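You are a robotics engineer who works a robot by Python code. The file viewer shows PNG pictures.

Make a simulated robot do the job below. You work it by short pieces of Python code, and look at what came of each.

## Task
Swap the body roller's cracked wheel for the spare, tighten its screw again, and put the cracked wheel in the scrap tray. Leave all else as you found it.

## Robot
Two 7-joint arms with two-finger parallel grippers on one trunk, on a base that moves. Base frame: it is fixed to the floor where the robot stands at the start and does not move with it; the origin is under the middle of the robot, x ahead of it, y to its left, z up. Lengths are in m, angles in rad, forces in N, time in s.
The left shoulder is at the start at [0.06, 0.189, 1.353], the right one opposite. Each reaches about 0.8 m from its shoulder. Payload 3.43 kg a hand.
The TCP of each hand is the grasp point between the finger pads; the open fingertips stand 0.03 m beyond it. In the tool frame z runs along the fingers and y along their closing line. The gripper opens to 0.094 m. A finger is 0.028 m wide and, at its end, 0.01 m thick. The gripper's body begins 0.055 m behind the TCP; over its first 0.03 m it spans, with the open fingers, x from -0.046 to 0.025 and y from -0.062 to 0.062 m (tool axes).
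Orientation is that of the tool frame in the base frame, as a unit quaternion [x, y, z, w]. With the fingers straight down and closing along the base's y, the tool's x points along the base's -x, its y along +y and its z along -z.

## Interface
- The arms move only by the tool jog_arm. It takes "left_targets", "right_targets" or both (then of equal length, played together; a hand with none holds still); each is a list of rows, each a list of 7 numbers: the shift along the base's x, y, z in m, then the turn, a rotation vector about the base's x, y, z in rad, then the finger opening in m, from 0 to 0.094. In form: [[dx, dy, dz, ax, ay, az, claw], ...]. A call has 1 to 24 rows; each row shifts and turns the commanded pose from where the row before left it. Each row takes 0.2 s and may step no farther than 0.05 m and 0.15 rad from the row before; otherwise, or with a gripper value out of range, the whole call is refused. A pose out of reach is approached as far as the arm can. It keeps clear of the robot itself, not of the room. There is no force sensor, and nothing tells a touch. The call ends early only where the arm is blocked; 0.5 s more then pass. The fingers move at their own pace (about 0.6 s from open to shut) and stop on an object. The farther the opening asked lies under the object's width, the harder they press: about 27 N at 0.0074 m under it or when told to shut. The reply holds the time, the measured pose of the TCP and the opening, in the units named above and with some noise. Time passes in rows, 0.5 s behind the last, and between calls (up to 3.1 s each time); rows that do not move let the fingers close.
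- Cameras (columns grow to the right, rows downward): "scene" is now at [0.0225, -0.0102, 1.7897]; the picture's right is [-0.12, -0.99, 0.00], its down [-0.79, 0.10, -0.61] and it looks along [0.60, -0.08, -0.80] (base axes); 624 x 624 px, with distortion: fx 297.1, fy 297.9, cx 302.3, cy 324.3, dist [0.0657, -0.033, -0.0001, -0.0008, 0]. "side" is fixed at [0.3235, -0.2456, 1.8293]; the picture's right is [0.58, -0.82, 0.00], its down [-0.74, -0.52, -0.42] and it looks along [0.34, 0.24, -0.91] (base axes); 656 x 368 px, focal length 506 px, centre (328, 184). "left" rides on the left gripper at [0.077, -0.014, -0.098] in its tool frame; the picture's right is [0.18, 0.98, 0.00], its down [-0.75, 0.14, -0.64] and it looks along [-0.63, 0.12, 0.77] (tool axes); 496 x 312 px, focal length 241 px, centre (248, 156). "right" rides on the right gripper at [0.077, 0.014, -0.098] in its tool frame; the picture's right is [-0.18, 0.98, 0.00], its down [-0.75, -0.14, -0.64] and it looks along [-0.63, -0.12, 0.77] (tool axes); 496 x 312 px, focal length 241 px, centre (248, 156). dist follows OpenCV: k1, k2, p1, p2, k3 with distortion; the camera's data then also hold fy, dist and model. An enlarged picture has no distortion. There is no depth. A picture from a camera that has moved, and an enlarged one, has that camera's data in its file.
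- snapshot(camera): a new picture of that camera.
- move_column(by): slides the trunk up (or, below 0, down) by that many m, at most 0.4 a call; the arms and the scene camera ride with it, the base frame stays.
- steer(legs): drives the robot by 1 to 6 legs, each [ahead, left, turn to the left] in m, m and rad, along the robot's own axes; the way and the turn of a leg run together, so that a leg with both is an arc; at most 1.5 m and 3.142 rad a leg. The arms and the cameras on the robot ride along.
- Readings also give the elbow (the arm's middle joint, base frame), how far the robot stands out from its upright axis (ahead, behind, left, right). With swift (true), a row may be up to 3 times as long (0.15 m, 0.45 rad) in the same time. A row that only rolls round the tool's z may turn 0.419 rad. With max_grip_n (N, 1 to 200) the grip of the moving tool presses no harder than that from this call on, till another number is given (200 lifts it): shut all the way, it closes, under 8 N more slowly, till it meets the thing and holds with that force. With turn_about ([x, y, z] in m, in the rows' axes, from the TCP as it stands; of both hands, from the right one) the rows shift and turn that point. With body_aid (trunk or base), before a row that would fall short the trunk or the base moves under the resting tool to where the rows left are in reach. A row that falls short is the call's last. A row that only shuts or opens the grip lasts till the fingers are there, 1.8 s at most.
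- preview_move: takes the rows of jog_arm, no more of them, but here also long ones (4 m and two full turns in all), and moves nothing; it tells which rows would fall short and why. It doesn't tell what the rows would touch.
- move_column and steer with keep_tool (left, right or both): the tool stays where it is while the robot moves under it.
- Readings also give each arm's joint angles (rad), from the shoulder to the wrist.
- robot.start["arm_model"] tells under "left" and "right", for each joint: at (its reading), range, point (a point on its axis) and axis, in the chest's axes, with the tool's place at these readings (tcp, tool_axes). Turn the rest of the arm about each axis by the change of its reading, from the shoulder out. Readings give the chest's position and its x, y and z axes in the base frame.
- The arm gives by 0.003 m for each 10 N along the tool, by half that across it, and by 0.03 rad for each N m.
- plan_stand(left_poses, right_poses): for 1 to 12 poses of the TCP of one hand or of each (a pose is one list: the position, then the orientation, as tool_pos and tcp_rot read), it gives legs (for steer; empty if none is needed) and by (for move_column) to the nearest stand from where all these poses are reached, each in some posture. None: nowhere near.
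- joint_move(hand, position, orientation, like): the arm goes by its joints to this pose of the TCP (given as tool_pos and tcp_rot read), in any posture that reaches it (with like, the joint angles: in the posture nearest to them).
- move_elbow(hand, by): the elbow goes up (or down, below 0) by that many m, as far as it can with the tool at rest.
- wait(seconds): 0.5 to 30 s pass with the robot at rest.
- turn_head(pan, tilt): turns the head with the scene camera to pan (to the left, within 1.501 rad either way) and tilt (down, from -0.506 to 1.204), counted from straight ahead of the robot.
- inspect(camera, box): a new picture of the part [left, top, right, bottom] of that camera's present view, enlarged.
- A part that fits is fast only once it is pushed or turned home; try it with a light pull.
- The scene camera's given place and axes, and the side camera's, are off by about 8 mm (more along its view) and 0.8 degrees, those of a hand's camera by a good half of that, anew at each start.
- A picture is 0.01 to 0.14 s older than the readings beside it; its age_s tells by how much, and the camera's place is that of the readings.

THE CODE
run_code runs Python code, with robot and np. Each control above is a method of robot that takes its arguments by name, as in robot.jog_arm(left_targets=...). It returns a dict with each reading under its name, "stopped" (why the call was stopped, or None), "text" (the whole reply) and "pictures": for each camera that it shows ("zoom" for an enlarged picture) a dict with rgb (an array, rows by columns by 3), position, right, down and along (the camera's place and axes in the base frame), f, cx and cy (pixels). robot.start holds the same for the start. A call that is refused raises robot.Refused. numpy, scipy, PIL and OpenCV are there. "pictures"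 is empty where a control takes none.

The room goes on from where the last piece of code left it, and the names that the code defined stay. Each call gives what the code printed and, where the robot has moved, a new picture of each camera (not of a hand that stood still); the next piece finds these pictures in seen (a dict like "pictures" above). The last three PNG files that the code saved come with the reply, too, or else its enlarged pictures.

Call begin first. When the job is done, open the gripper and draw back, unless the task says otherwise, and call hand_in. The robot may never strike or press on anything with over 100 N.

Request:
begin()

```text
The code runs in /workdir/runs/start0.
time_s: 0.0
left_tool_pos: [0.3884, 0.1429, 1.175]
left_tcp_rot: [0.0, 1.0, 0.0, -0.001]
left_gripper_width: 0.094
left_joint angles: [-0.141, 0.358, 0.288, 2.033, 0.0, 0.463, 0.141]
left_elbow: [0.2394, 0.1655, 1.6087]
right_tool_pos: [0.3148, -0.1547, 1.1994]
right_tcp_rot: [0.0, 1.0, 0.0, -0.002]
right_gripper_width: 0.094
right_joint angles: [-0.136, 0.099, 0.344, 2.286, 0.0, 0.412, 0.136]
right_elbow: [0.1763, -0.1746, 1.6404]
trunk travel left (down, up): [-0.925, 0.065]
robot x, y, heading: [0.0009, -0.003, 0.003]
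stands out: [0.436, 0.23, 0.263, 0.263]
chest position: [0.0028, 0.0003, 1.3528]
chest axes: [[1.0, 0.0, -0.0013], [0.0, 1.0, 0.0], [0.0013, 0.0, 1.0]]
head pan, tilt: [-0.126, 0.918]
at 0 s; pictures: scene, right, left, side
```

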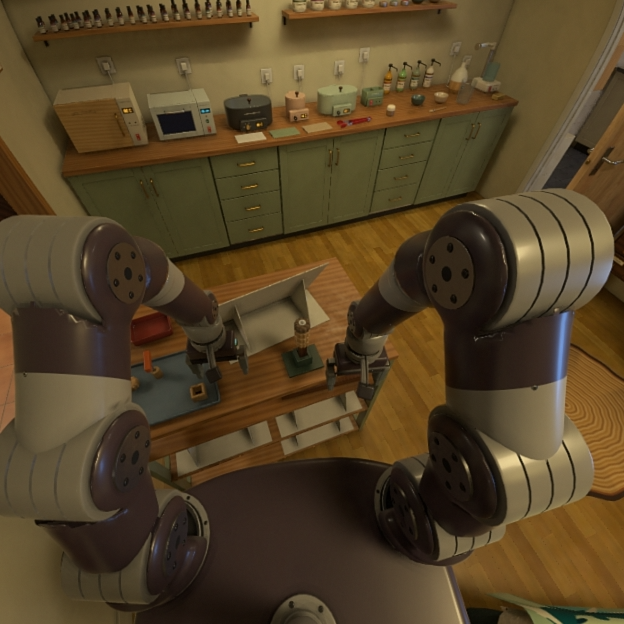

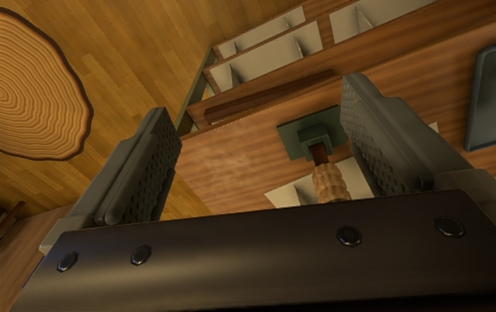

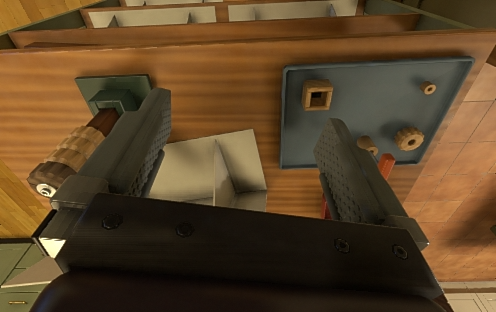

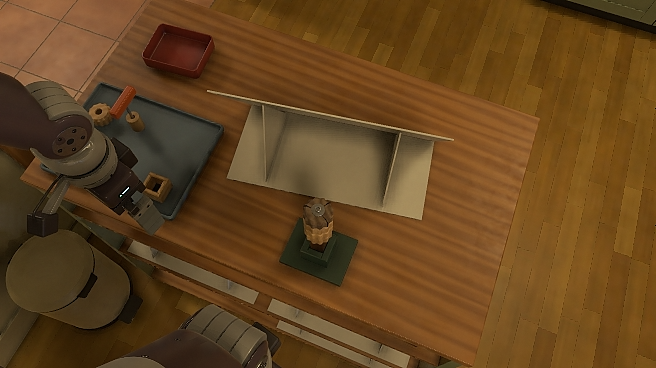

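```python
from PIL import Image
import os, json
def save(p,name):
    Image.fromarray(np.asarray(p['rgb']).astype('uint8')).save(name)
print(robot.start.keys())
print(robot.start['arm_model'])
r=robot.inspect(camera='side',box=[268,180,372,292]); print(r['text']); save(r['pictures']['zoom'],'a.png')
r=robot.inspect(camera='side',box=[60,60,240,230]); save(r['pictures']['zoom'],'b.png')
r=robot.inspect(camera='left',box=[270,40,490,220]); save(r['pictures']['zoom'],'c.png')
print({k:v for k,v in r['pictures']['zoom'].items() if k!='rgb'})
```

```text
dict_keys(['stopped', 'text', 'time_s', 'left_tool_pos', 'left_tcp_rot', 'left_gripper_width', 'left_joint angles', 'left_elbow', 'right_tool_pos', 'right_tcp_rot', 'right_gripper_width', 'right_joint angles', 'right_elbow', 'trunk travel left (down, up)', 'robot x, y, heading', 'stands out', 'chest position', 'chest axes', 'head pan, tilt', 'pictures', 'arm_model'])
{'left': {'at': [-0.14102, 0.35814, 0.28763, 2.03348, -0.00017, 0.46216, 0.14102], 'range': [[-2.25147, 2.25147], [-0.31416, 2.70526], [-0.45379, 1.65806], [0.03491, 2.56563], [-2.86234, 2.86234], [-2.00713, 0.95993], [-3.00197, 3.00197]], 'point': [[0.0584, 0.1889, -0.0995], [0.0583, 0.1889, 0.0005], [0.1132, 0.1811, 0.1492], [0.2351, 0.1638, 0.2553], [0.3041, 0.154, 0.1934], [0.3856, 0.1424, 0.0289], [0.3857, 0.1424, -0.0411]], 'axis': [[-0.0013, 0.0, 1.0], [0.1405, 0.9901, 0.0001], [0.1405, 0.9901, 0.0001], [0.1405, 0.9901, 0.0001], [-0.4429, 0.0627, 0.8944], [0.1406, 0.9901, 0.0002], [-0.0015, 0.0, 1.0]], 'slides': [False, False, False, False, False, False, False], 'tcp': [0.3859, 0.1424, -0.1761], 'tool_axes': [[-1.0, 0.0, -0.0015], [0.0, 1.0, 0.0], [0.0015, 0.0, -1.0]]}, 'right': {'at': [-0.13561, 0.09983, 0.34348, 2.28656, 0.0, 0.41172, 0.13579], 'range':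 [[-2.25147, 2.25147], [-0.31416, 2.70526], [-0.45379, 1.65806], [0.03491, 2.56563], [-2.86234, 2.86234], [-2.00713, 0.95993], [-3.00197, 3.00197]], 'point': [[0.0584, -0.1888, -0.0995], [0.0583, -0.1888, 0.0005], [0.0738, -0.1866, 0.1585], [0.1721, -0.1732, 0.2871], [0.238, -0.1642, 0.2218], [0.3112, -0.1542, 0.0533], [0.3112, -0.1542, -0.0167]], 'axis': [[0.0013, 0.0, -1.0], [-0.1353, 0.9908, -0.0002], [-0.1353, 0.9908, -0.0002], [-0.1353, 0.9908, -0.0002], [0.3977, 0.0541, -0.9159], [-0.1353, 0.9908, -0.0002], [0.0013, -0.0001, -1.0]], 'slides': [False, False, False, False, False, False, False], 'tcp': [0.3114, -0.1542, -0.1517], 'tool_axes': [[-1.0, 0.0, -0.0013], [0.0, 1.0, -0.0001], [0.0013, -0.0001, -1.0]]}}
3.29 times; it has an f, cx and cy of its own
{'position': array([0.3115, 0.1294, 1.2725]), 'right': array([-1.845e-01,  9.828e-01,  5.000e-04]), 'down': array([0.7546, 0.1413, 0.6408]), 'along': array([ 0.6298,  0.1185, -0.7677]), 'f': 418.5, 'cx': 66.1, 'cy': 201.1, 'age_s': 0.049}
at 0 s; pictures: a.png, b.png, c.png
```

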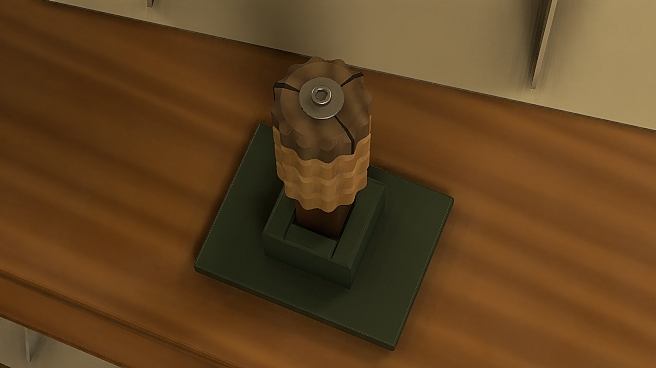

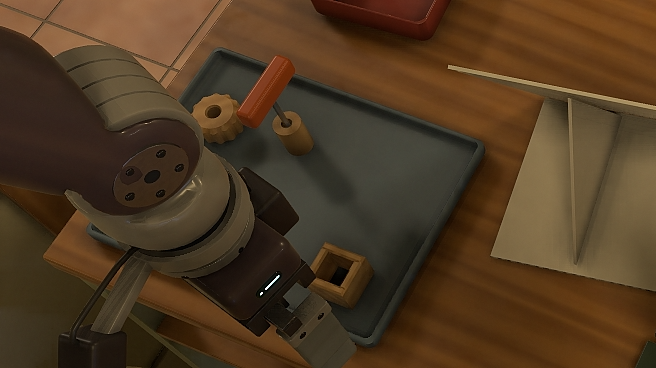

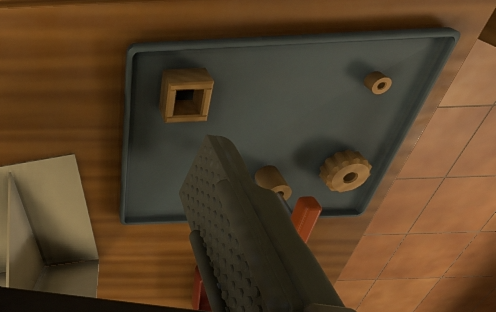

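```python
import cv2
from scipy.spatial.transform import Rotation as Rot
np.set_printoptions(precision=4,suppress=True)
def ray(p,u,v):
    fx=p['f']; fy=p.get('fy',fx)
    if 'dist' in p and p['dist'] is not None:
        K=np.array([[fx,0,p['cx']],[0,fy,p['cy']],[0,0,1.]])
        x,y=cv2.undistortPoints(np.array([[[u,v]]],float),K,np.array(p['dist'],float))[0,0]
    else:
        x,y=(u-p['cx'])/fx,(v-p['cy'])/fy
    d=x*np.array(p['right'])+y*np.array(p['down'])+np.array(p['along'])
    return np.array(p['position'],float),d/np.linalg.norm(d)
def onz(p,u,v,z):
    o,d=ray(p,u,v); return o+d*(z-o[2])/d[2]
def tri(*obs):
    A=np.zeros((3,3));b=np.zeros(3);rs=[]
    for p,u,v in obs:
        o,d=ray(p,u,v);M=np.eye(3)-np.outer(d,d);A+=M;b+=M@o;rs.append((o,M))
    x=np.linalg.solve(A,b)
    return x,[float(np.linalg.norm(M@(x-o))) for o,M in rs]
def proj(p,X):
    d=np.array(X)-p['position']; z=d@p['along']
    return np.array([p['cx']+p['f']*(d@p['right'])/z,p['cy']+p.get('fy',p['f'])*(d@p['down'])/z])
S0=robot.start['pictures']
for k,p in S0.items(): print(k,{a:b for a,b in p.items() if a!='rgb'})
def zoom(cam,box,name):
    r=robot.inspect(camera=cam,box=[int(x) for x in box]); p=r['pictures']['zoom']; save(p,name); return p
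z1=zoom('scene',[250,290,360,400],'a.png')
z2=zoom('scene',[110,300,240,430],'b.png')
z3=zoom('left',[10,60,170,220],'c.png')
print('screw',tri((S0['side'],319,210),(S0['left'],44,189),(S0['scene'],302,323)))
print('sq',tri((S0['side'],155,183),(S0['left'],318,98),(S0['scene'],197,390)))
print('tray corner',tri((S0['side'],224,126),(S0['left'],281,168)))
```

```text
scene {'position': array([ 0.0225, -0.0102,  1.7897]), 'right': array([-0.1248, -0.9922,  0.0001]), 'down': array([-0.7894,  0.0992, -0.6058]), 'along': array([ 0.6011, -0.0757, -0.7956]), 'f': 297.1, 'cx': 302.3, 'cy': 324.3, 'fy': 297.9, 'dist': array([ 0.0657, -0.033 , -0.0001, -0.0008,  0.    ]), 'model': 'radial', 'age_s': 0.044}
right {'position': array([ 0.238 , -0.1406,  1.2963]), 'right': array([ 0.1845,  0.9828, -0.0018]), 'down': array([ 0.7544, -0.1405,  0.6413]), 'along': array([ 0.63  , -0.1196, -0.7674]), 'f': 241.4, 'cx': 248.0, 'cy': 156.0, 'age_s': 0.053}
left {'position': array([0.3115, 0.1294, 1.2725]), 'right': array([-0.1845,  0.9828,  0.0005]), 'down': array([0.7546, 0.1413, 0.6408]), 'along': array([ 0.6298,  0.1185, -0.7677]), 'f': 241.4, 'cx': 248.0, 'cy': 156.0, 'age_s': 0.049}
side {'position': array([ 0.3235, -0.2456,  1.8293]), 'right': array([ 0.5764, -0.8172,  0.    ]), 'down': array([-0.741 , -0.5226, -0.4216]), 'along': array([ 0.3445,  0.243 , -0.9068]), 'f': 505.5, 'cx': 328.0, 'cy': 184.0, 'age_s': 0.076}
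screw (array([ 0.5606, -0.0676,  1.0839]), [0.006980993427168035, 0.0035305710518970133, 0.009439450046103408])
sq (array([0.4665, 0.2706, 0.9225]), [0.008704470715973581, 0.004524963152280175, 0.006078743933214803])
tray corner (array([0.67  , 0.2777, 0.866 ]), [0.004886092624821669, 0.0048860926248217])
at 0 s; pictures: a.png, b.png, c.png
```

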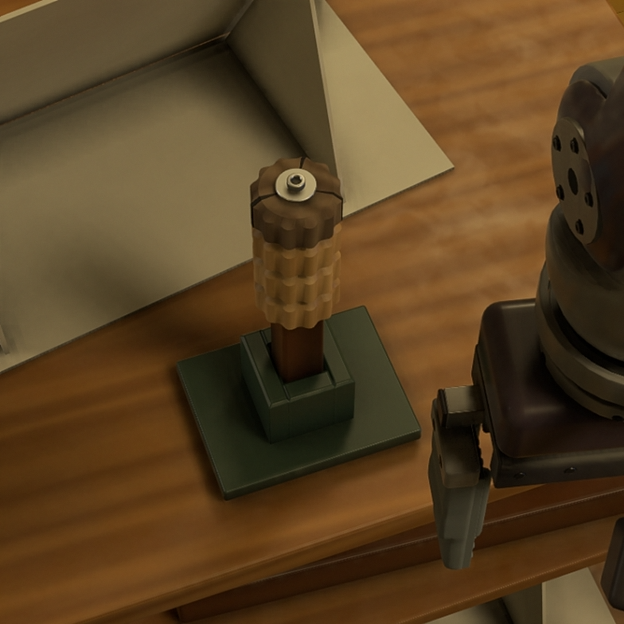

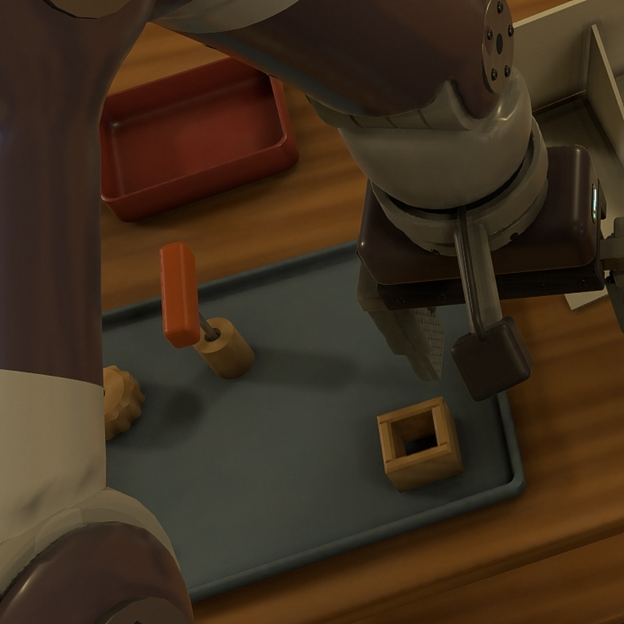

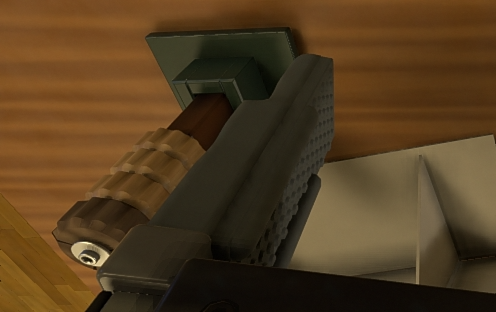

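```python
import time
ST=dict(robot.start)
def upd(r):
    global ST
    ST={**ST,**{k:v for k,v in r.items() if k not in('pictures',)}}
    if r.get('stopped'): print('STOPPED:',r['stopped'])
    return r
def pose(h): return np.array(ST[h+'_tool_pos'],float),Rot.from_quat(ST[h+'_tcp_rot'])
GR={'left':0.094,'right':0.094}
def RD(yaw=0.):  # fingers down, turned by yaw about base z
    return Rot.from_rotvec([0,0,yaw])*Rot.from_quat([0,1,0,0])
def rows_to(h,pos=None,R=None,grip=None,step=0.03,astep=0.12,frm=None):
    p0,R0=frm if frm is not None else pose(h)
    dp=np.zeros(3) if pos is None else np.array(pos,float)-p0
    dr=np.zeros(3) if R is None else (R*R0.inv()).as_rotvec()
    n=max(1,int(np.ceil(np.linalg.norm(dp)/step)),int(np.ceil(np.linalg.norm(dr)/astep)))
    g=GR[h] if grip is None else grip
    return [[*(dp/n),*(dr/n),g] for i in range(n)]
def jog(h,rows,**kw):
    r=None
    for i in range(0,len(rows),24):
        rr=[[float(x) for x in row] for row in rows[i:i+24]]
        r=upd(robot.jog_arm(**{h+'_targets':rr},**kw)); GR[h]=rr[-1][6]
        if r.get('stopped'): break
    return r
def show(h):
    p,R=pose(h); print(h,'pos',p,'z',R.apply([0,0,1]),'x',R.apply([1,0,0]),'w',ST[h+'_gripper_width'],'q',np.array(ST[h+'_joint angles']))
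def goto(h,pos=None,R=None,grip=None,step=0.03,astep=0.12,quiet=False,**kw):
    r=jog(h,rows_to(h,pos,R,grip,step,astep),**kw)
    if not quiet: show(h)
    return r
def snap(c,name=None):
    r=robot.snapshot(camera=c); p=r['pictures'][c]
    if name: save(p,name)
    return p
r=goto('left',[0.42,0.36,1.15],RD(0))
print(r['text'])
```

```text
left pos [0.4183 0.3606 1.1508] z [-0.002  0.    -1.   ] x [-1.     0.     0.002] w 0.094 q [ 0.445  0.569  0.255  1.765  0.     0.553 -0.445]
time_s: 2.7
left_tool_pos: [0.4183, 0.3606, 1.1508]
left_tcp_rot: [0.0, 1.0, 0.0, -0.001]
left_gripper_width: 0.094
left_joint angles: [0.445, 0.569, 0.255, 1.765, 0.0, 0.553, -0.445]
left_elbow: [0.2651, 0.2852, 1.5695]
right_tool_pos: [0.3145, -0.1536, 1.1998]
right_tcp_rot: [0.0, 1.0, 0.0, -0.002]
right_gripper_width: 0.094
right_joint angles: [-0.136, 0.099, 0.342, 2.285, 0.0, 0.414, 0.136]
right_elbow: [0.1763, -0.1746, 1.6404]
left joints allow a turn about the tool's z of: [2.443, -3.316]
trunk travel left (down, up): [-0.925, 0.065]
robot x, y, heading: [0.0009, -0.003, 0.003]
stands out: [0.474, 0.23, 0.423, 0.262]
chest position: [0.002, 0.0005, 1.3526]
chest axes: [[1.0, 0.0, -0.0014], [0.0, 1.0, -0.0008], [0.0014, 0.0008, 1.0]]
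head pan, tilt: [-0.126, 0.918]
at 3 s; pictures: scene, left, side
```

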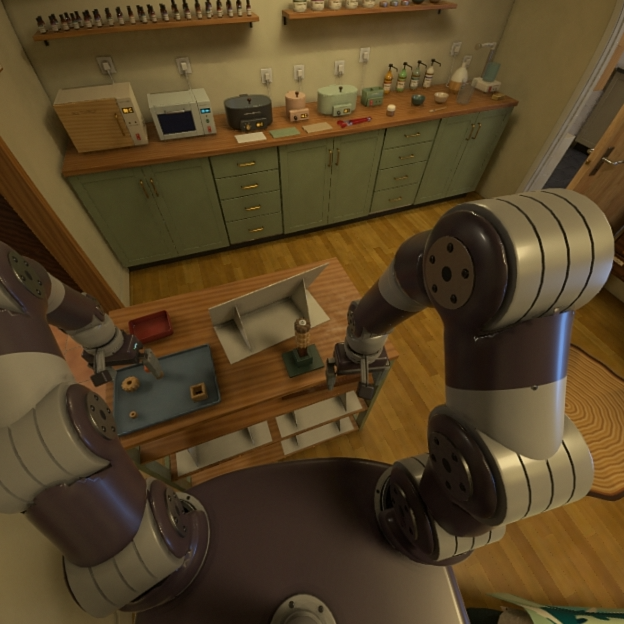

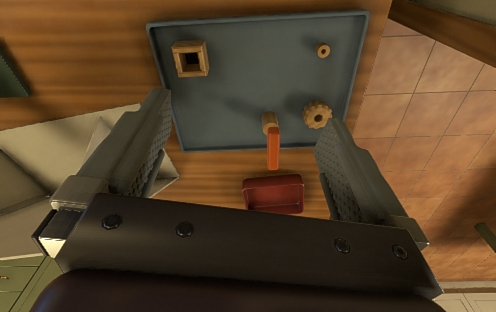

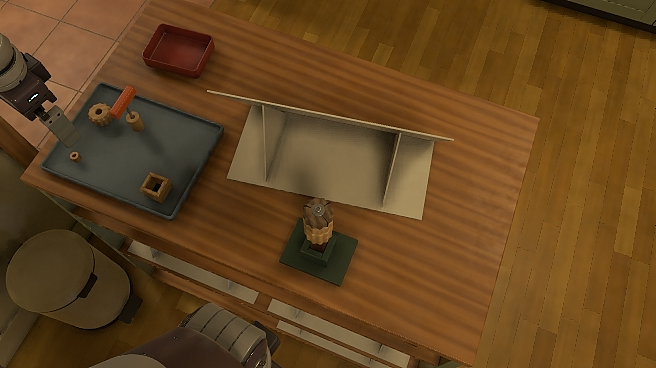

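```python
V1=seen['left']; SD=seen['side']; SC=seen['scene']
a1=zoom('left',[245,30,365,180],'a.png')
a2=zoom('side',[55,75,185,210],'b.png')
a3=zoom('left',[150,25,240,95],'c.png')
```

```text
at 3 s; pictures: a.png, b.png, c.png
```

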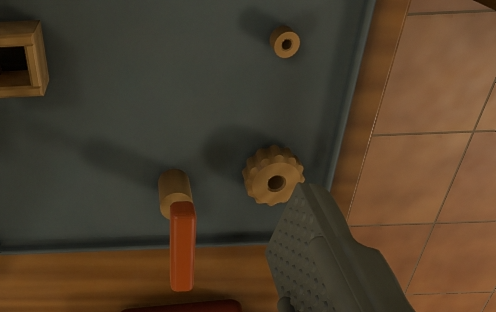

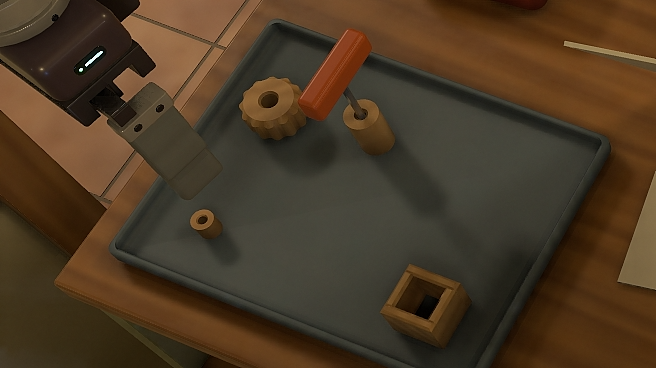

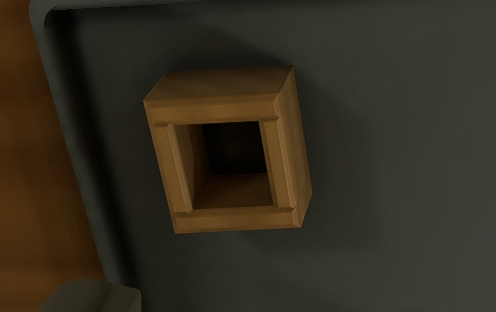

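```python
print('sleeve',tri((a1,286,44),(a2,202,219)))
print('spare',tri((a1,276,183),(a2,268,100)))
print('keyh near',tri((a1,182,211),(a2,312,103)))
print('keyh far',tri((a1,182,287),(a2,358,34)))
print('keyholder',tri((a1,177,207),(a2,360,114)))
print('cup corner',tri((a3,145,101),(a2,430,336)),tri((a3,300,227),(a2,411,265)))
r=goto('right',[0.50,-0.10,1.19],RD(0))
```

```text
sleeve (array([0.4239, 0.4676, 0.9067]), [0.0010720621778351695, 0.0010720621778352432])
spare (array([0.5264, 0.502 , 0.9066]), [0.003515831473636406, 0.003515831473636365])
keyh near (array([0.5277, 0.4211, 0.9692]), [0.005351236226810995, 0.005351236226811019])
keyh far (array([0.5933, 0.4379, 0.9693]), [0.0037410940040534784, 0.003741094004053355])
keyholder (array([0.5572, 0.4282, 0.9146]), [0.002891431817063194, 0.0028914318170632793])
cup corner (array([0.4561, 0.2637, 0.9011]), [0.0018096266341763164, 0.0018096266341763388]) (array([0.4883, 0.3139, 0.9026]), [0.00019472018248592902, 0.00019472018248595856])
right pos [ 0.4976 -0.1003  1.1897] z [-0.004  0.    -1.   ] x [-1.     0.     0.004] w 0.094 q [-0.197  0.63   0.171  1.571  0.     0.77   0.197]
at 5 s; pictures: scene, right, side
```

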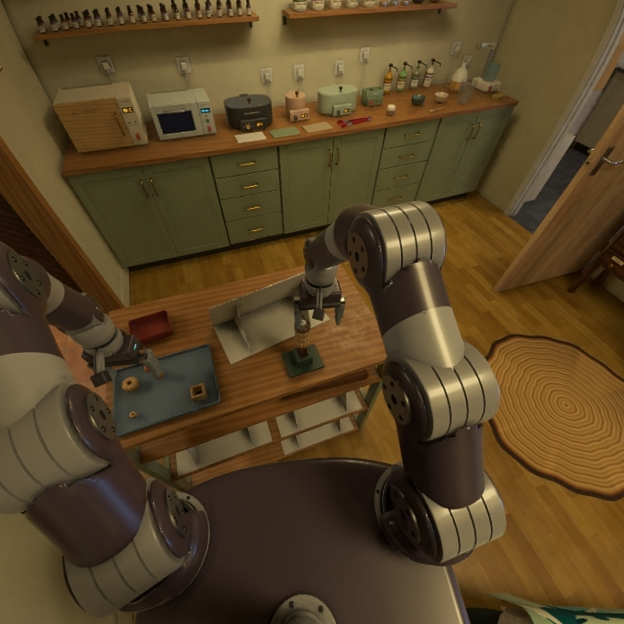

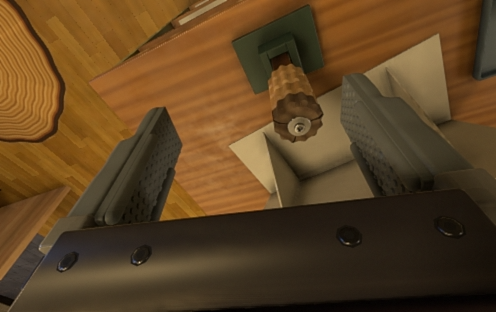

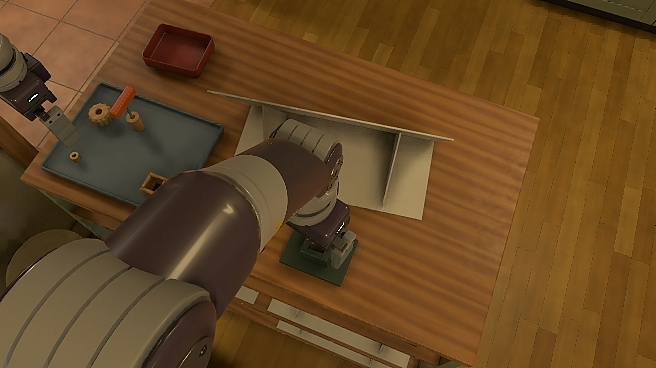

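```python
b1=zoom('right',[258,100,341,152],'a.png')
b2=zoom('right',[215,0,375,150],'b.png')
print({k:v for k,v in b1.items() if k!='rgb'})
t=time.time()
for i in range(4):
    r=robot.inspect(camera='right',box=[0,0,248,156]); p=r['pictures']['zoom']; print(p['position'],p['along'],p['f'],p['cx'],p['cy'],list(r.keys()))
print(time.time()-t)
for i in range(4):
    r=upd(robot.wait(seconds=0.5)); print(r['right_tool_pos'],r['right_tcp_rot'],r['time_s'])
```

```text
{'position': array([ 0.4226, -0.0861,  1.2881]), 'right': array([ 0.1839,  0.9829, -0.0017]), 'down': array([ 0.7542, -0.14  ,  0.6414]), 'along': array([ 0.6302, -0.1192, -0.7672]), 'f': 1442.7, 'cx': -59.8, 'cy': 335.3, 'age_s': 0.028}
[ 0.4226 -0.0861  1.2881] [ 0.6302 -0.1192 -0.7672] 482.9 496.0 312.0 ['stopped', 'text', '2.00 times; it has an f, cx and cy of its own', 'pictures']
[ 0.4226 -0.0861  1.2881] [ 0.6302 -0.1192 -0.7672] 482.9 496.0 312.0 ['stopped', 'text', '2.00 times; it has an f, cx and cy of its own', 'pictures']
[ 0.4226 -0.0861  1.2881] [ 0.6302 -0.1192 -0.7672] 482.9 496.0 312.0 ['stopped', 'text', '2.00 times; it has an f, cx and cy of its own', 'pictures']
[ 0.4226 -0.0861  1.2881] [ 0.6302 -0.1192 -0.7672] 482.9 496.0 312.0 ['stopped', 'text', '2.00 times; it has an f, cx and cy of its own', 'pictures']
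2.1977317333221436
[0.4978, -0.1002, 1.1896] [0.0, 1.0, 0.0, -0.002] 5.8
[0.4977, -0.1002, 1.1897] [0.0, 1.0, 0.0, -0.002] 6.3
[0.4977, -0.1003, 1.1897] [0.0, 1.0, 0.0, -0.002] 6.8
[0.4977, -0.1003, 1.1897] [0.0, 1.0, 0.0, -0.002] 7.3
at 7 s; pictures: scene, side, a.png, b.png
```

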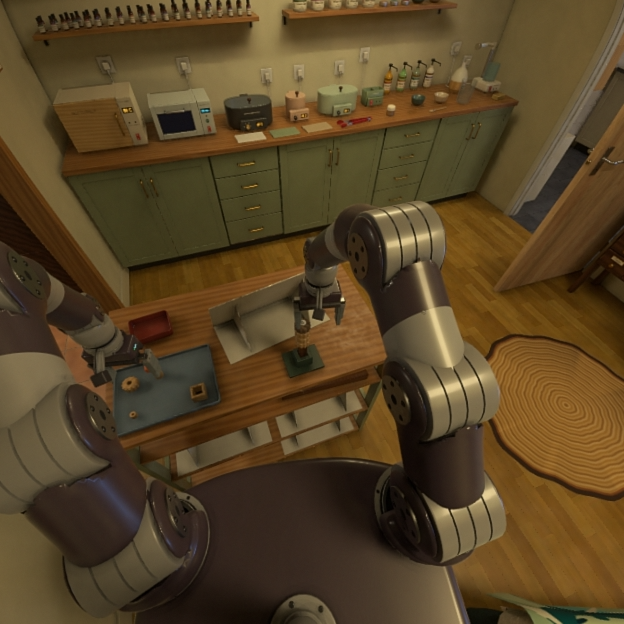

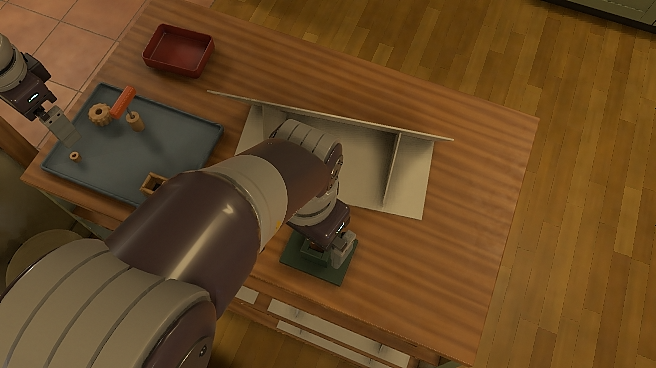

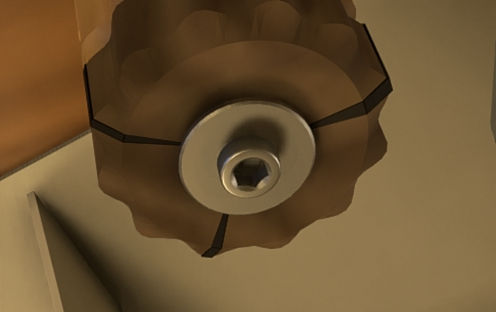

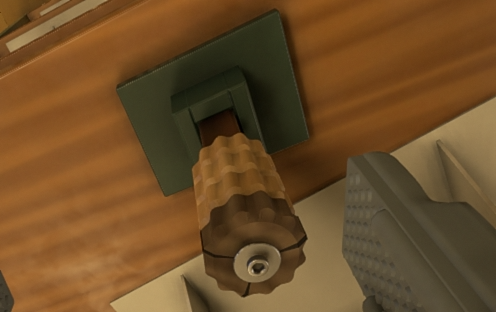

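```python
print('panel top',tri((SD,453,140),(SC,327,263)),tri((SD,207,91),(SC,208,309)))
def mosaic(cam):
    ims=[];
    for box in ([0,0,248,156],[248,0,496,156],[0,156,248,312],[248,156,496,312]):
        p=robot.inspect(camera=cam,box=box)['pictures']['zoom']; ims.append(p)
    rgb=np.vstack([np.hstack([ims[0]['rgb'],ims[1]['rgb']]),np.hstack([ims[2]['rgb'],ims[3]['rgb']])])
    q=dict(ims[0]); q['rgb']=rgb; q['cam']=cam
    return q
def zoomat(cam,X,k=6,name=None,P=None):
    P=P or snap(cam)
    H,W=P['rgb'].shape[:2]
    u,v=proj(P,X); w,h=W/k,H/k
    l=int(np.clip(round(u-w/2),0,W-np.ceil(w))); t=int(np.clip(round(v-h/2),0,H-np.ceil(h)))
    p=robot.inspect(camera=cam,box=[l,t,l+int(np.ceil(w)),t+int(np.ceil(h))])['pictures']['zoom']
    p['cam']=cam
    if name: save(p,name)
    return p
SCREW=np.array([0.556,-0.068,1.08])
CAL={'left':[],'right':[]}
def calview(h,X):
    upd(robot.wait(seconds=0.5))
    m=mosaic(h); z=zoomat(h,X,6); CAL[h].append((m,z,pose(h)))
calview('right',SCREW)
for pos,yaw in [([0.53,-0.09,1.18],0.7),([0.55,-0.09,1.18],1.4),([0.52,-0.05,1.24],0.3),([0.53,-0.05,1.18],-0.7),([0.55,-0.05,1.18],-1.4),([0.56,-0.07,1.17],0.0)]:
    goto('right',pos,RD(yaw)); calview('right',SCREW)
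def sheet(ps,name,cols=3,scale=1.0):
    ims=[cv2.resize(np.asarray(p['rgb'] if isinstance(p,dict) else p).astype('uint8'),None,fx=scale,fy=scale,interpolation=cv2.INTER_AREA) for p in ps]
    H=max(i.shape[0] for i in ims);W=max(i.shape[1] for i in ims)
    rows=int(np.ceil(len(ims)/cols)); S=np.zeros((rows*H,cols*W,3),'uint8')
    for k,i in enumerate(ims): S[k//cols*H:k//cols*H+i.shape[0],k%cols*W:k%cols*W+i.shape[1]]=i
    Image.fromarray(S).save(name)
sheet([c[0] for c in CAL['right']],'a.png',3,0.5); sheet([c[1] for c in CAL['right']],'b.png',3)
```

```text
panel top (array([ 0.759, -0.18 ,  1.137]), [0.004154950708356494, 0.004154950708356443]) (array([0.6033, 0.1913, 1.1433]), [0.00534655602703287, 0.005346556027032789])
right pos [ 0.5309 -0.0905  1.1822] z [ 0.0063  0.0002 -1.    ] x [-0.7645 -0.6446 -0.005 ] w 0.094 q [-0.206  0.745  0.141  1.421 -0.002  0.827 -0.492]
right pos [ 0.5509 -0.0905  1.1803] z [-0.0056  0.0005 -1.    ] x [-0.1634 -0.9866  0.0005] w 0.094 q [-0.199  0.824  0.112  1.306  0.003  0.906 -1.211]
right pos [ 0.5165 -0.0499  1.2402] z [ 0.0065 -0.0031 -1.    ] x [-0.955  -0.2965 -0.0053] w 0.094 q [-0.297  0.653  0.11   1.405 -0.007  0.965  0.002]
right pos [ 0.5292 -0.0492  1.1799] z [ 0.0024 -0.0051 -1.    ] x [-0.7621  0.6474 -0.0051] w 0.094 q [-0.29   0.766  0.161  1.351 -0.007  0.862  0.997]
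right pos [ 0.5489 -0.0503  1.1799] z [ 0.0026  0.0031 -1.    ] x [-0.1705  0.9854  0.0026] w 0.094 q [-0.272  0.838  0.131  1.246  0.003  0.923  1.67 ]
right pos [ 0.5625 -0.0718  1.1711] z [-0.008 -0.    -1.   ] x [-1.    -0.002  0.008] w 0.094 q [-0.229  0.88   0.136  1.189  0.003  0.942  0.223]
at 23 s; pictures: scene, right, side, a.png, b.png
```

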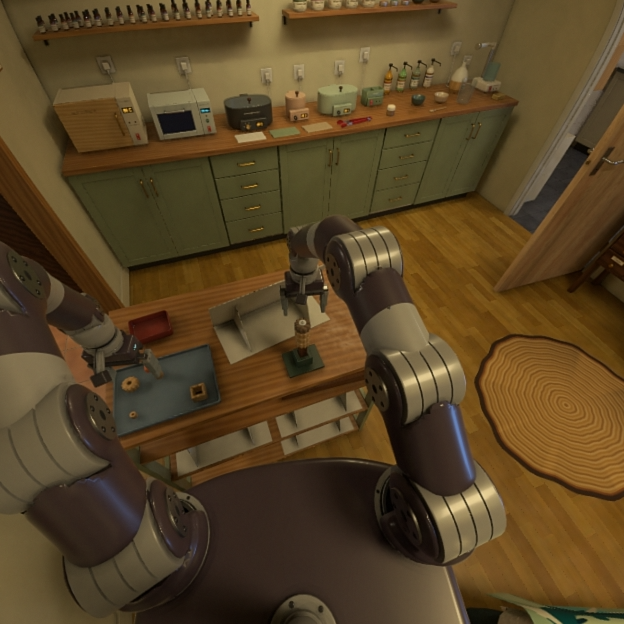

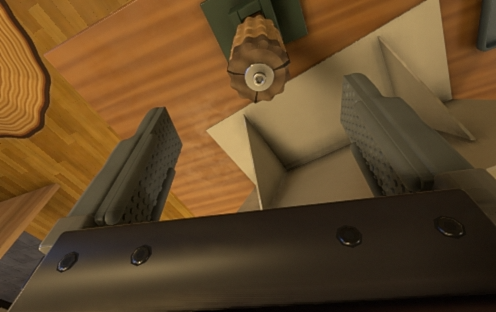

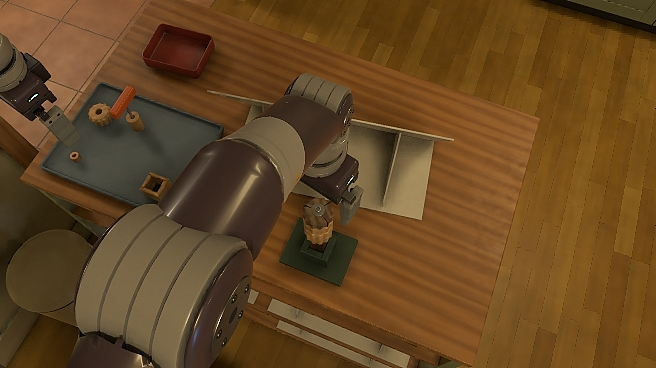

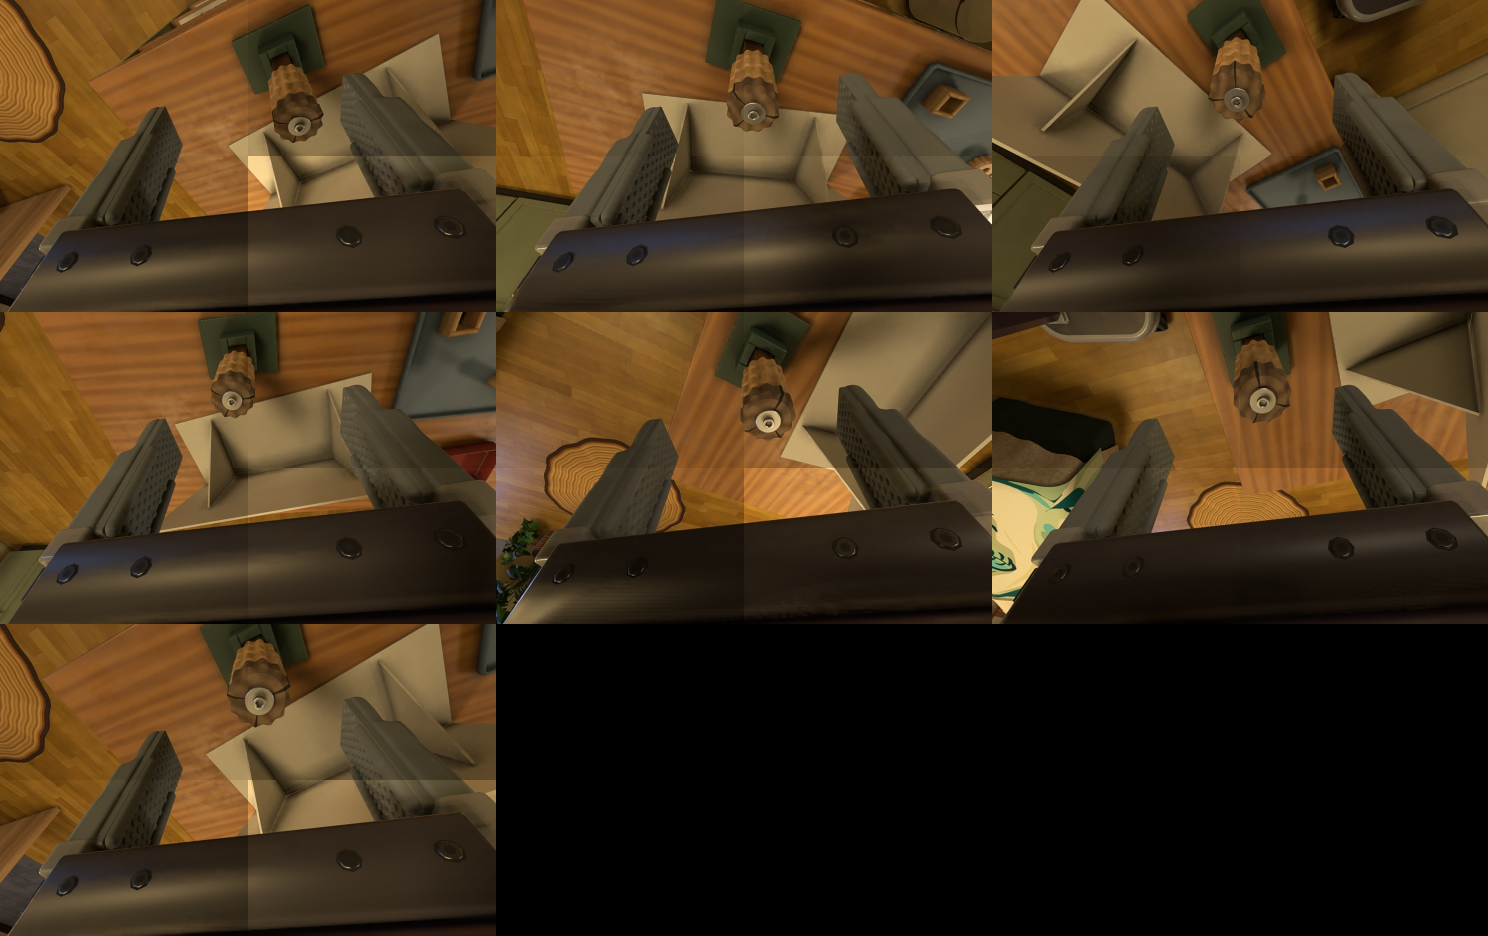

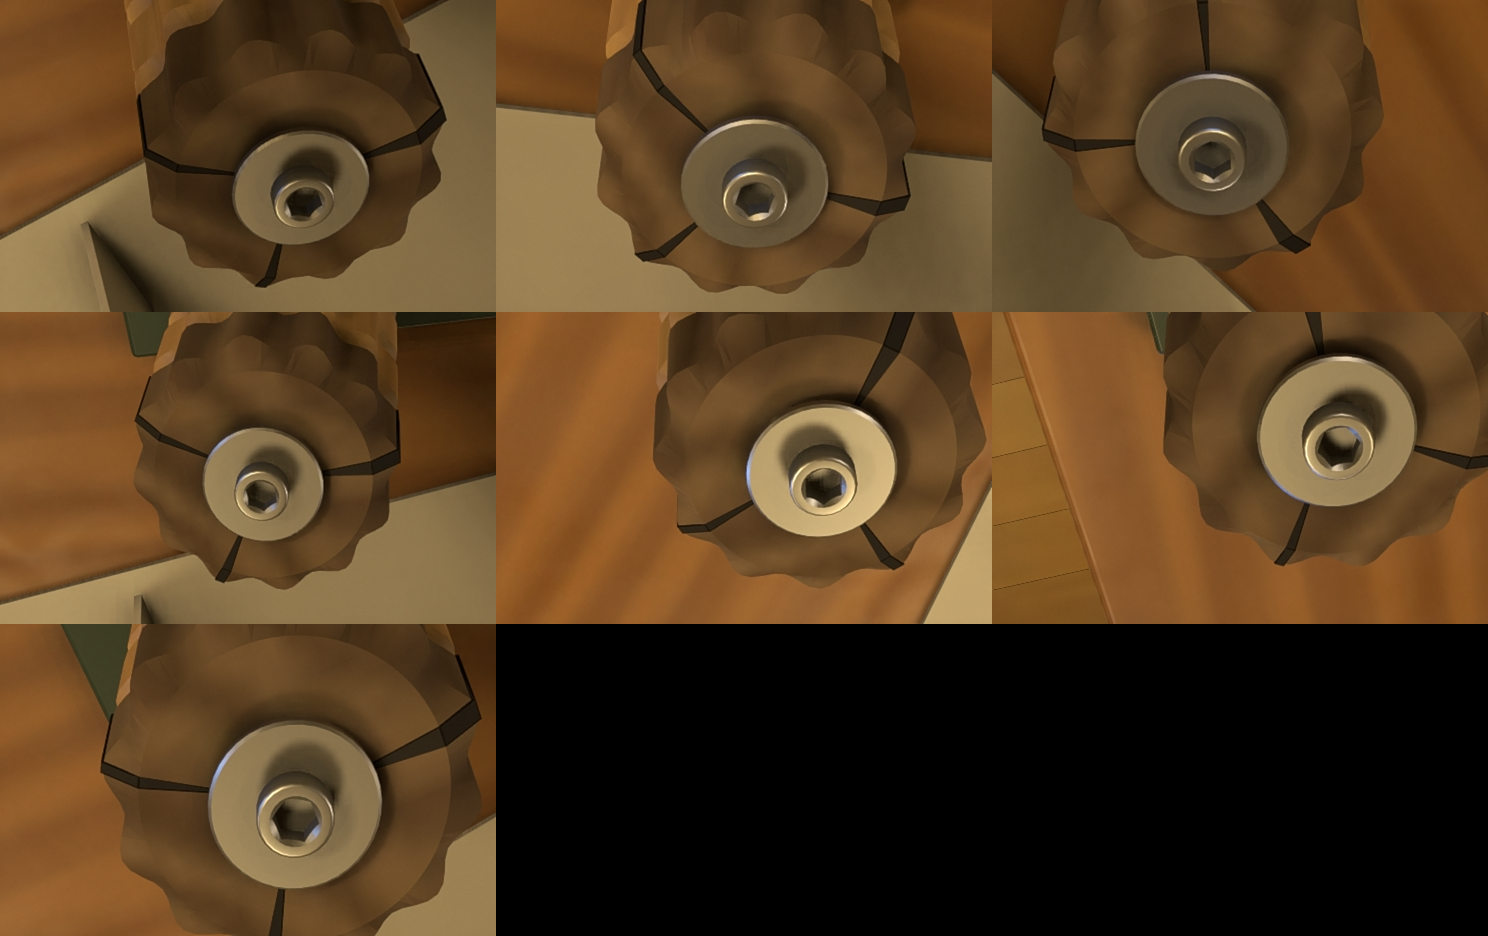

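```python
from scipy.optimize import least_squares
def camR(p): return np.array([p['right'],p['down'],p['along']],float).T
CORR={'left':np.zeros(6),'right':np.zeros(6),'side':np.zeros(6),'scene':np.zeros(6)}
def cor(p,c=None):
    c=CORR[p['cam']] if c is None else c
    R=camR(p); U,_,Vt=np.linalg.svd(R); R=U@Vt
    R2=R@Rot.from_rotvec(c[:3]).as_matrix()
    q=dict(p); q['position']=np.array(p['position'])+R@c[3:6]; q['right'],q['down'],q['along']=R2.T
    return q
M=[c[0] for c in CAL['right']]; Z=[c[1] for c in CAL['right']]
pts={}
def T2(*o): return tri(*[(M[i],2*u,2*v) for i,u,v in o])
for n,o in dict(g1=[(0,256,94),(1,210,61),(6,223,45)],g2=[(0,325,63),(1,296,71),(6,304,38)],g3=[(0,308,4),(1,304,19)],g0=[(0,232,41),(3,199,7)],
    w1=[(0,229,146),(1,147,94),(6,206,131),(3,176,113)],w2=[(0,439,34),(3,372,61),(2,278,152)],r1=[(0,263,131),(1,193,102),(6,245,115),(2,142,38)],r2=[(0,392,65),(1,319,117),(6,379,37)]).items():
    x,e=T2(*o); pts[n]=x; print(n,x,np.round(e,4))
sc=[(304,203),(756-496,201),(1212-992,160),(261,496-312),(823-496,486-312),(1338-992,449-312),(295,820-624)]
print(tri(*[(Z[i],*sc[i]) for i in range(7)]))
def crops(views,pts,name,half=20,k=3):
    rows=[]
    for n,X in pts.items():
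        row=[]
        for p in views:
            u,v=proj(cor(p),X); im=np.asarray(p['rgb']).astype('uint8')
            A=np.array([[k,0,half*k-k*u],[0,k,half*k-k*v]],float)
            c=cv2.warpAffine(im,A,(2*half*k,2*half*k),flags=cv2.INTER_CUBIC)
            cv2.drawMarker(c,(half*k,half*k),(255,0,0),cv2.MARKER_CROSS,7,1); row.append(c)
        rows.append(np.hstack(row))
    Image.fromarray(np.vstack(rows)).save(name)
crops(M,pts,'a.png')
```

```text
g1 [ 0.5683 -0.1075  0.9737] [0.0054 0.0136 0.0128]
g2 [ 0.5544 -0.0071  0.9555] [0.0026 0.016  0.0169]
g3 [ 0.4925 -0.0124  0.8627] [0.0046 0.0046]
g0 [ 0.5124 -0.1267  0.9144] [0.0005 0.0005]
w1 [ 0.7411 -0.1929  0.8512] [0.0032 0.0035 0.0015 0.0017]
w2 [0.5828 0.2126 0.8275] [0.0083 0.0008 0.0087]
r1 [ 0.7451 -0.1137  0.802 ] [0.0054 0.0056 0.0029 0.0068]
r2 [0.6295 0.1449 0.8232] [0.0073 0.0047 0.0031]
(array([ 0.5651, -0.0633,  1.0783]), [0.004845528214183227, 0.002832360348431217, 0.0057679713785545785, 0.0026904059146046692, 0.003234580761437547, 0.005560492400742587, 0.002262020335527449])
at 23 s; pictures: a.png
```

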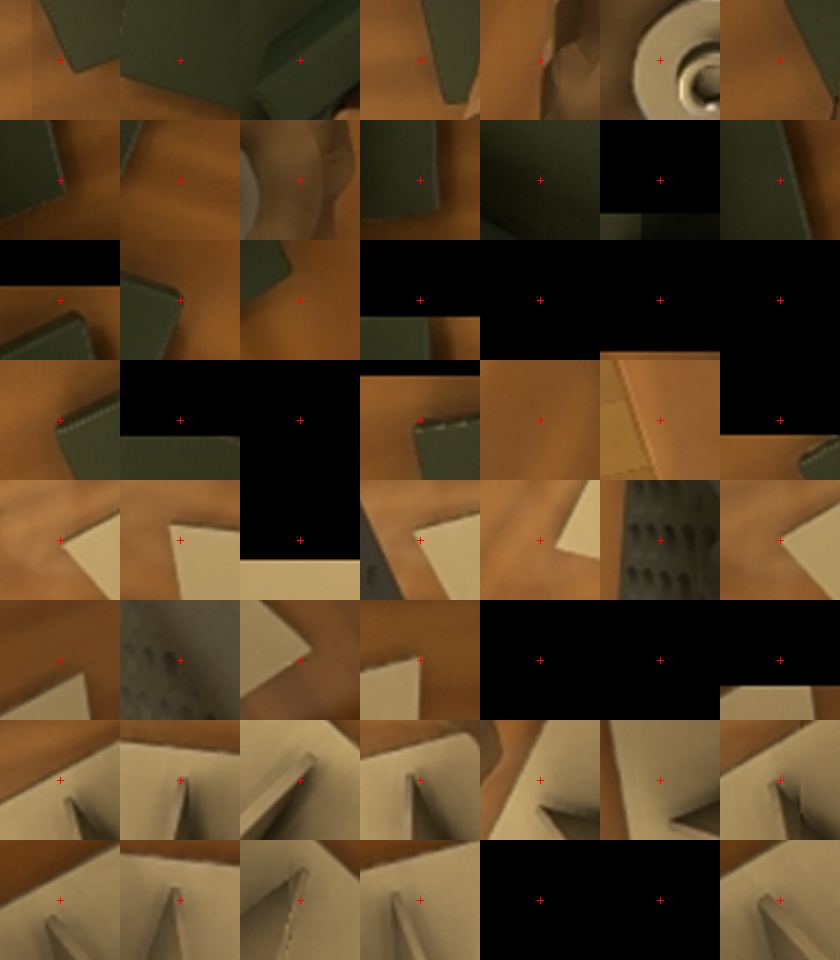

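```python
picks=dict(w1={0:(63,65),1:(50,44),3:(53,51),4:(75,68),6:(60,60)},w2={0:(83,73),2:(72,50),3:(61,57)},
 r1={0:(69,77),1:(64,57),2:(73,37),3:(51,53),6:(55,61),4:(61,85),5:(70,102)},r2={0:(52,77),1:(55,47),2:(63,29),3:(36,53),6:(47,57)},
 g2={0:(66,71),3:(79,91)},g1={0:(75,72),3:(85,103)})
OBS=[]
for n,d in picks.items():
    for i,(x,y) in d.items():
        uv=proj(M[i],pts[n])+(np.array([x,y])-60)/3; OBS.append((n,M[i],uv,1.0))
for i in range(7): OBS.append(('screw',Z[i],np.array(sc[i],float),1.5))
def BA(OBS,cams,verbose=True,fixpts={}):
    names=sorted({o[0] for o in OBS}-set(fixpts))
    X0=[tri(*[(cor(o[1]),*o[2]) for o in OBS if o[0]==n])[0] for n in names]
    def unpack(x):
        C={**CORR,**{c:x[6*k:6*k+6] for k,c in enumerate(cams)}}
        P={**fixpts,**{n:x[6*len(cams)+3*k:6*len(cams)+3*k+3] for k,n in enumerate(names)}}
        return C,P
    def f(x):
        C,P=unpack(x); res=[]
        for n,p,uv,s in OBS: res+=list((proj(cor(p,C[p['cam']]),P[n])-uv)/s)
        for c in cams: res+=list(C[c][:3]/0.012)+list(C[c][3:]/0.007)
        return np.array(res)
    x0=np.concatenate([CORR[c] for c in cams]+X0)
    s=least_squares(f,x0,loss='soft_l1',x_scale=0.001)
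    C,P=unpack(s.x); r=f(s.x)
    sd=np.sqrt(np.diag(np.linalg.inv(s.jac.T@s.jac)))
    if verbose:
        for k,c in enumerate(cams): print(c,C[c],'sd',sd[6*k:6*k+6])
        for n in names+list(fixpts): print(n,P[n],[tuple(np.round(r[2*j:2*j+2]*o[3],1)) for j,o in enumerate(OBS) if o[0]==n])
    return C,P
np.set_printoptions(legacy='1.25') if int(np.__version__.split('.')[0])>=2 else None
C,P=BA(OBS,['right'])
```

```text
right [-0.0005 -0.0051 -0.0097 -0.0023  0.0037  0.0113] sd [0.0025 0.0025 0.003  0.0004 0.0065 0.008 ]
g1 [ 0.6264 -0.1176  0.8715] [(0.1, -0.1), (-0.1, 0.0)]
g2 [0.5987 0.0066 0.8661] [(0.1, -0.1), (-0.2, 0.1)]
r1 [ 0.7191 -0.1151  0.8586] [(0.0, -0.7), (-0.7, -0.3), (0.6, 0.4), (0.3, 0.3), (-0.3, -0.3), (-0.3, 1.1), (0.9, -0.2)]
r2 [0.6231 0.1149 0.8566] [(-0.1, -0.5), (-1.0, 0.0), (0.5, 0.8), (0.3, -0.2), (-0.2, 0.4)]
screw [ 0.5646 -0.0672  1.0905] [(-0.8, -0.8), (-8.8, -1.2), (0.8, 8.1), (-0.3, -0.4), (1.6, 5.3), (-0.1, -0.5), (0.5, -0.5)]
w1 [ 0.7385 -0.194   0.8646] [(0.5, -0.5), (-0.5, -0.1), (0.8, 0.3), (0.2, 0.8), (-0.4, -0.5)]
w2 [0.5808 0.1856 0.8588] [(0.1, -0.2), (-0.2, 0.3), (-0.4, -0.1)]
at 23 s; pictures: none, as the robot has not moved
```

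```python
zt=0.86
for n,(u,v) in dict(front_left=(22,180),front_right=(476,366),back_right=(540,119),scrap1=(161,24),scrap2=(212,37),scrap3=(197,74),scrap4=(143,56)).items(): print(n,onz(SD,u,v,zt if 'scrap' not in n else zt+0.035))
for n,(u,v) in dict(t1=(101,83),t2=(224,126),t3=(173,220),t4=(42,167)).items(): print(n,onz(SD,u,v,zt+0.012))
q=list(RD(0).as_quat())
poses=[[0.565,-0.067,1.22,*q],[0.565,-0.067,1.08,*q],[0.56,0.43,0.96,*q],[0.56,0.43,1.08,*q],[0.526,0.502,0.9,*q],[0.424,0.468,0.92,*q]]
r=robot.plan_stand(left_poses=poses); print(r['text'])
r=robot.plan_stand(left_poses=poses+[[0.74,0.47,0.92,*q]]); print(r['text'])
c1=zoom('scene',[100,330,420,560],'a.png')
```

```text
front_left [0.3251 0.5503 0.86  ]
front_right [ 0.5492 -0.4145  0.86  ]
back_right [ 1.0983 -0.2826  0.86  ]
scrap1 [0.793 0.574 0.895]
scrap2 [0.8331 0.4484 0.895 ]
scrap3 [0.732  0.4061 0.895 ]
scrap4 [0.6986 0.542  0.895 ]
t1 [0.5955 0.5858 0.872 ]
t2 [0.6702 0.2798 0.872 ]
t3 [0.441  0.2207 0.872 ]
t4 [0.3699 0.5297 0.872 ]
legs: [[0.075, 0.075, 0.0], [0.0, 0.0, -0.524]]
by: 0.0
legs: None
by: None
at 23 s; pictures: scene, side, a.png
```

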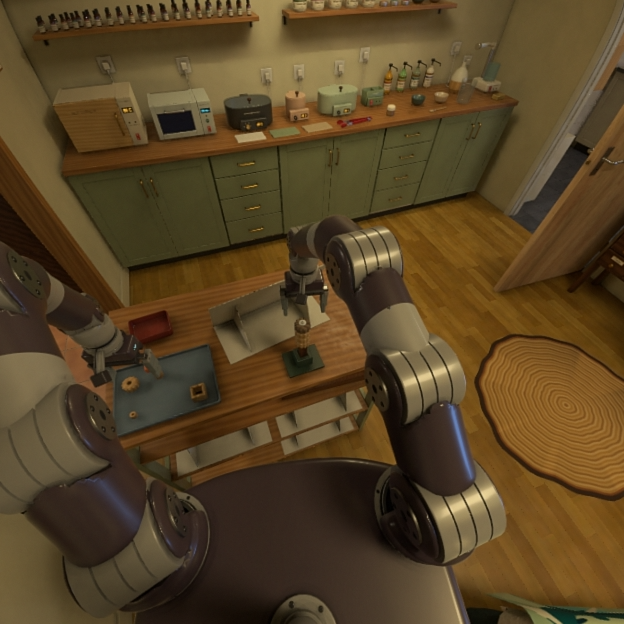

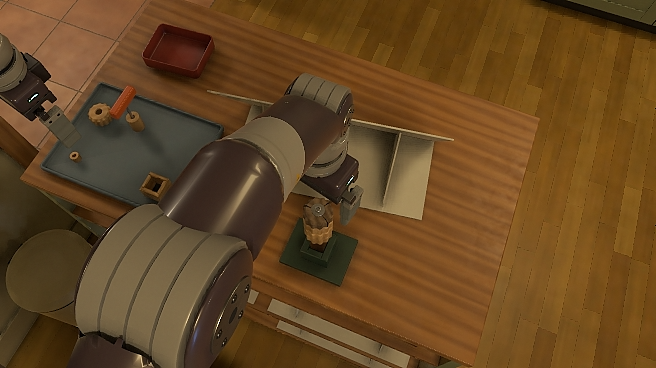

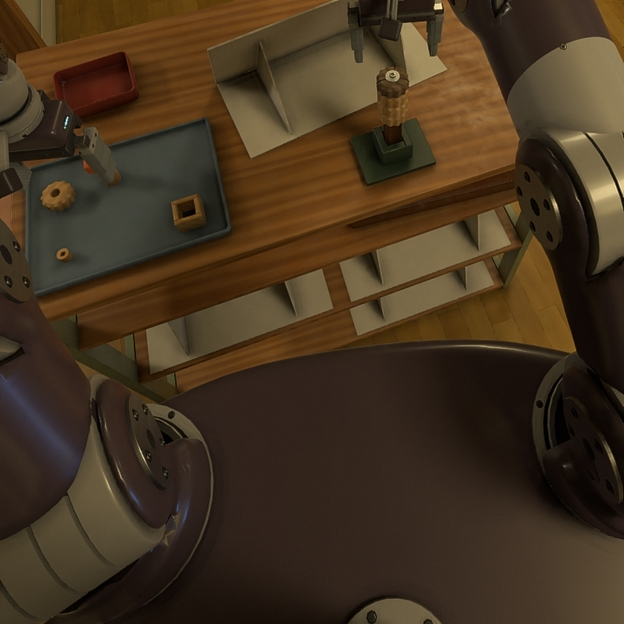

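```python
goto('right',[0.56,-0.07,1.19],RD(0))
goto('right',[0.40,-0.22,1.20],RD(0))
goto('right',[0.33,-0.25,1.20],RD(2.2))
m=mosaic('right'); save(m,'a.png')
```

```text
right pos [ 0.5595 -0.0693  1.1886] z [ 0.002 -0.002 -1.   ] x [-1.    -0.    -0.002] w 0.094 q [-0.234  0.836  0.131  1.21  -0.002  0.962  0.234]
right pos [ 0.4018 -0.2204  1.1998] z [-0.     0.004 -1.   ] x [-1.    -0.002 -0.   ] w 0.094 q [ 0.098  0.271  0.38   1.925  0.009  0.565 -0.106]
right pos [ 0.3268 -0.2514  1.2002] z [-0.0018 -0.0036 -1.    ] x [ 0.5892 -0.808   0.0018] w 0.094 q [ 0.229  0.08   0.457  2.154 -0.007  0.452 -2.423]
at 30 s; pictures: scene, right, side, a.png
```

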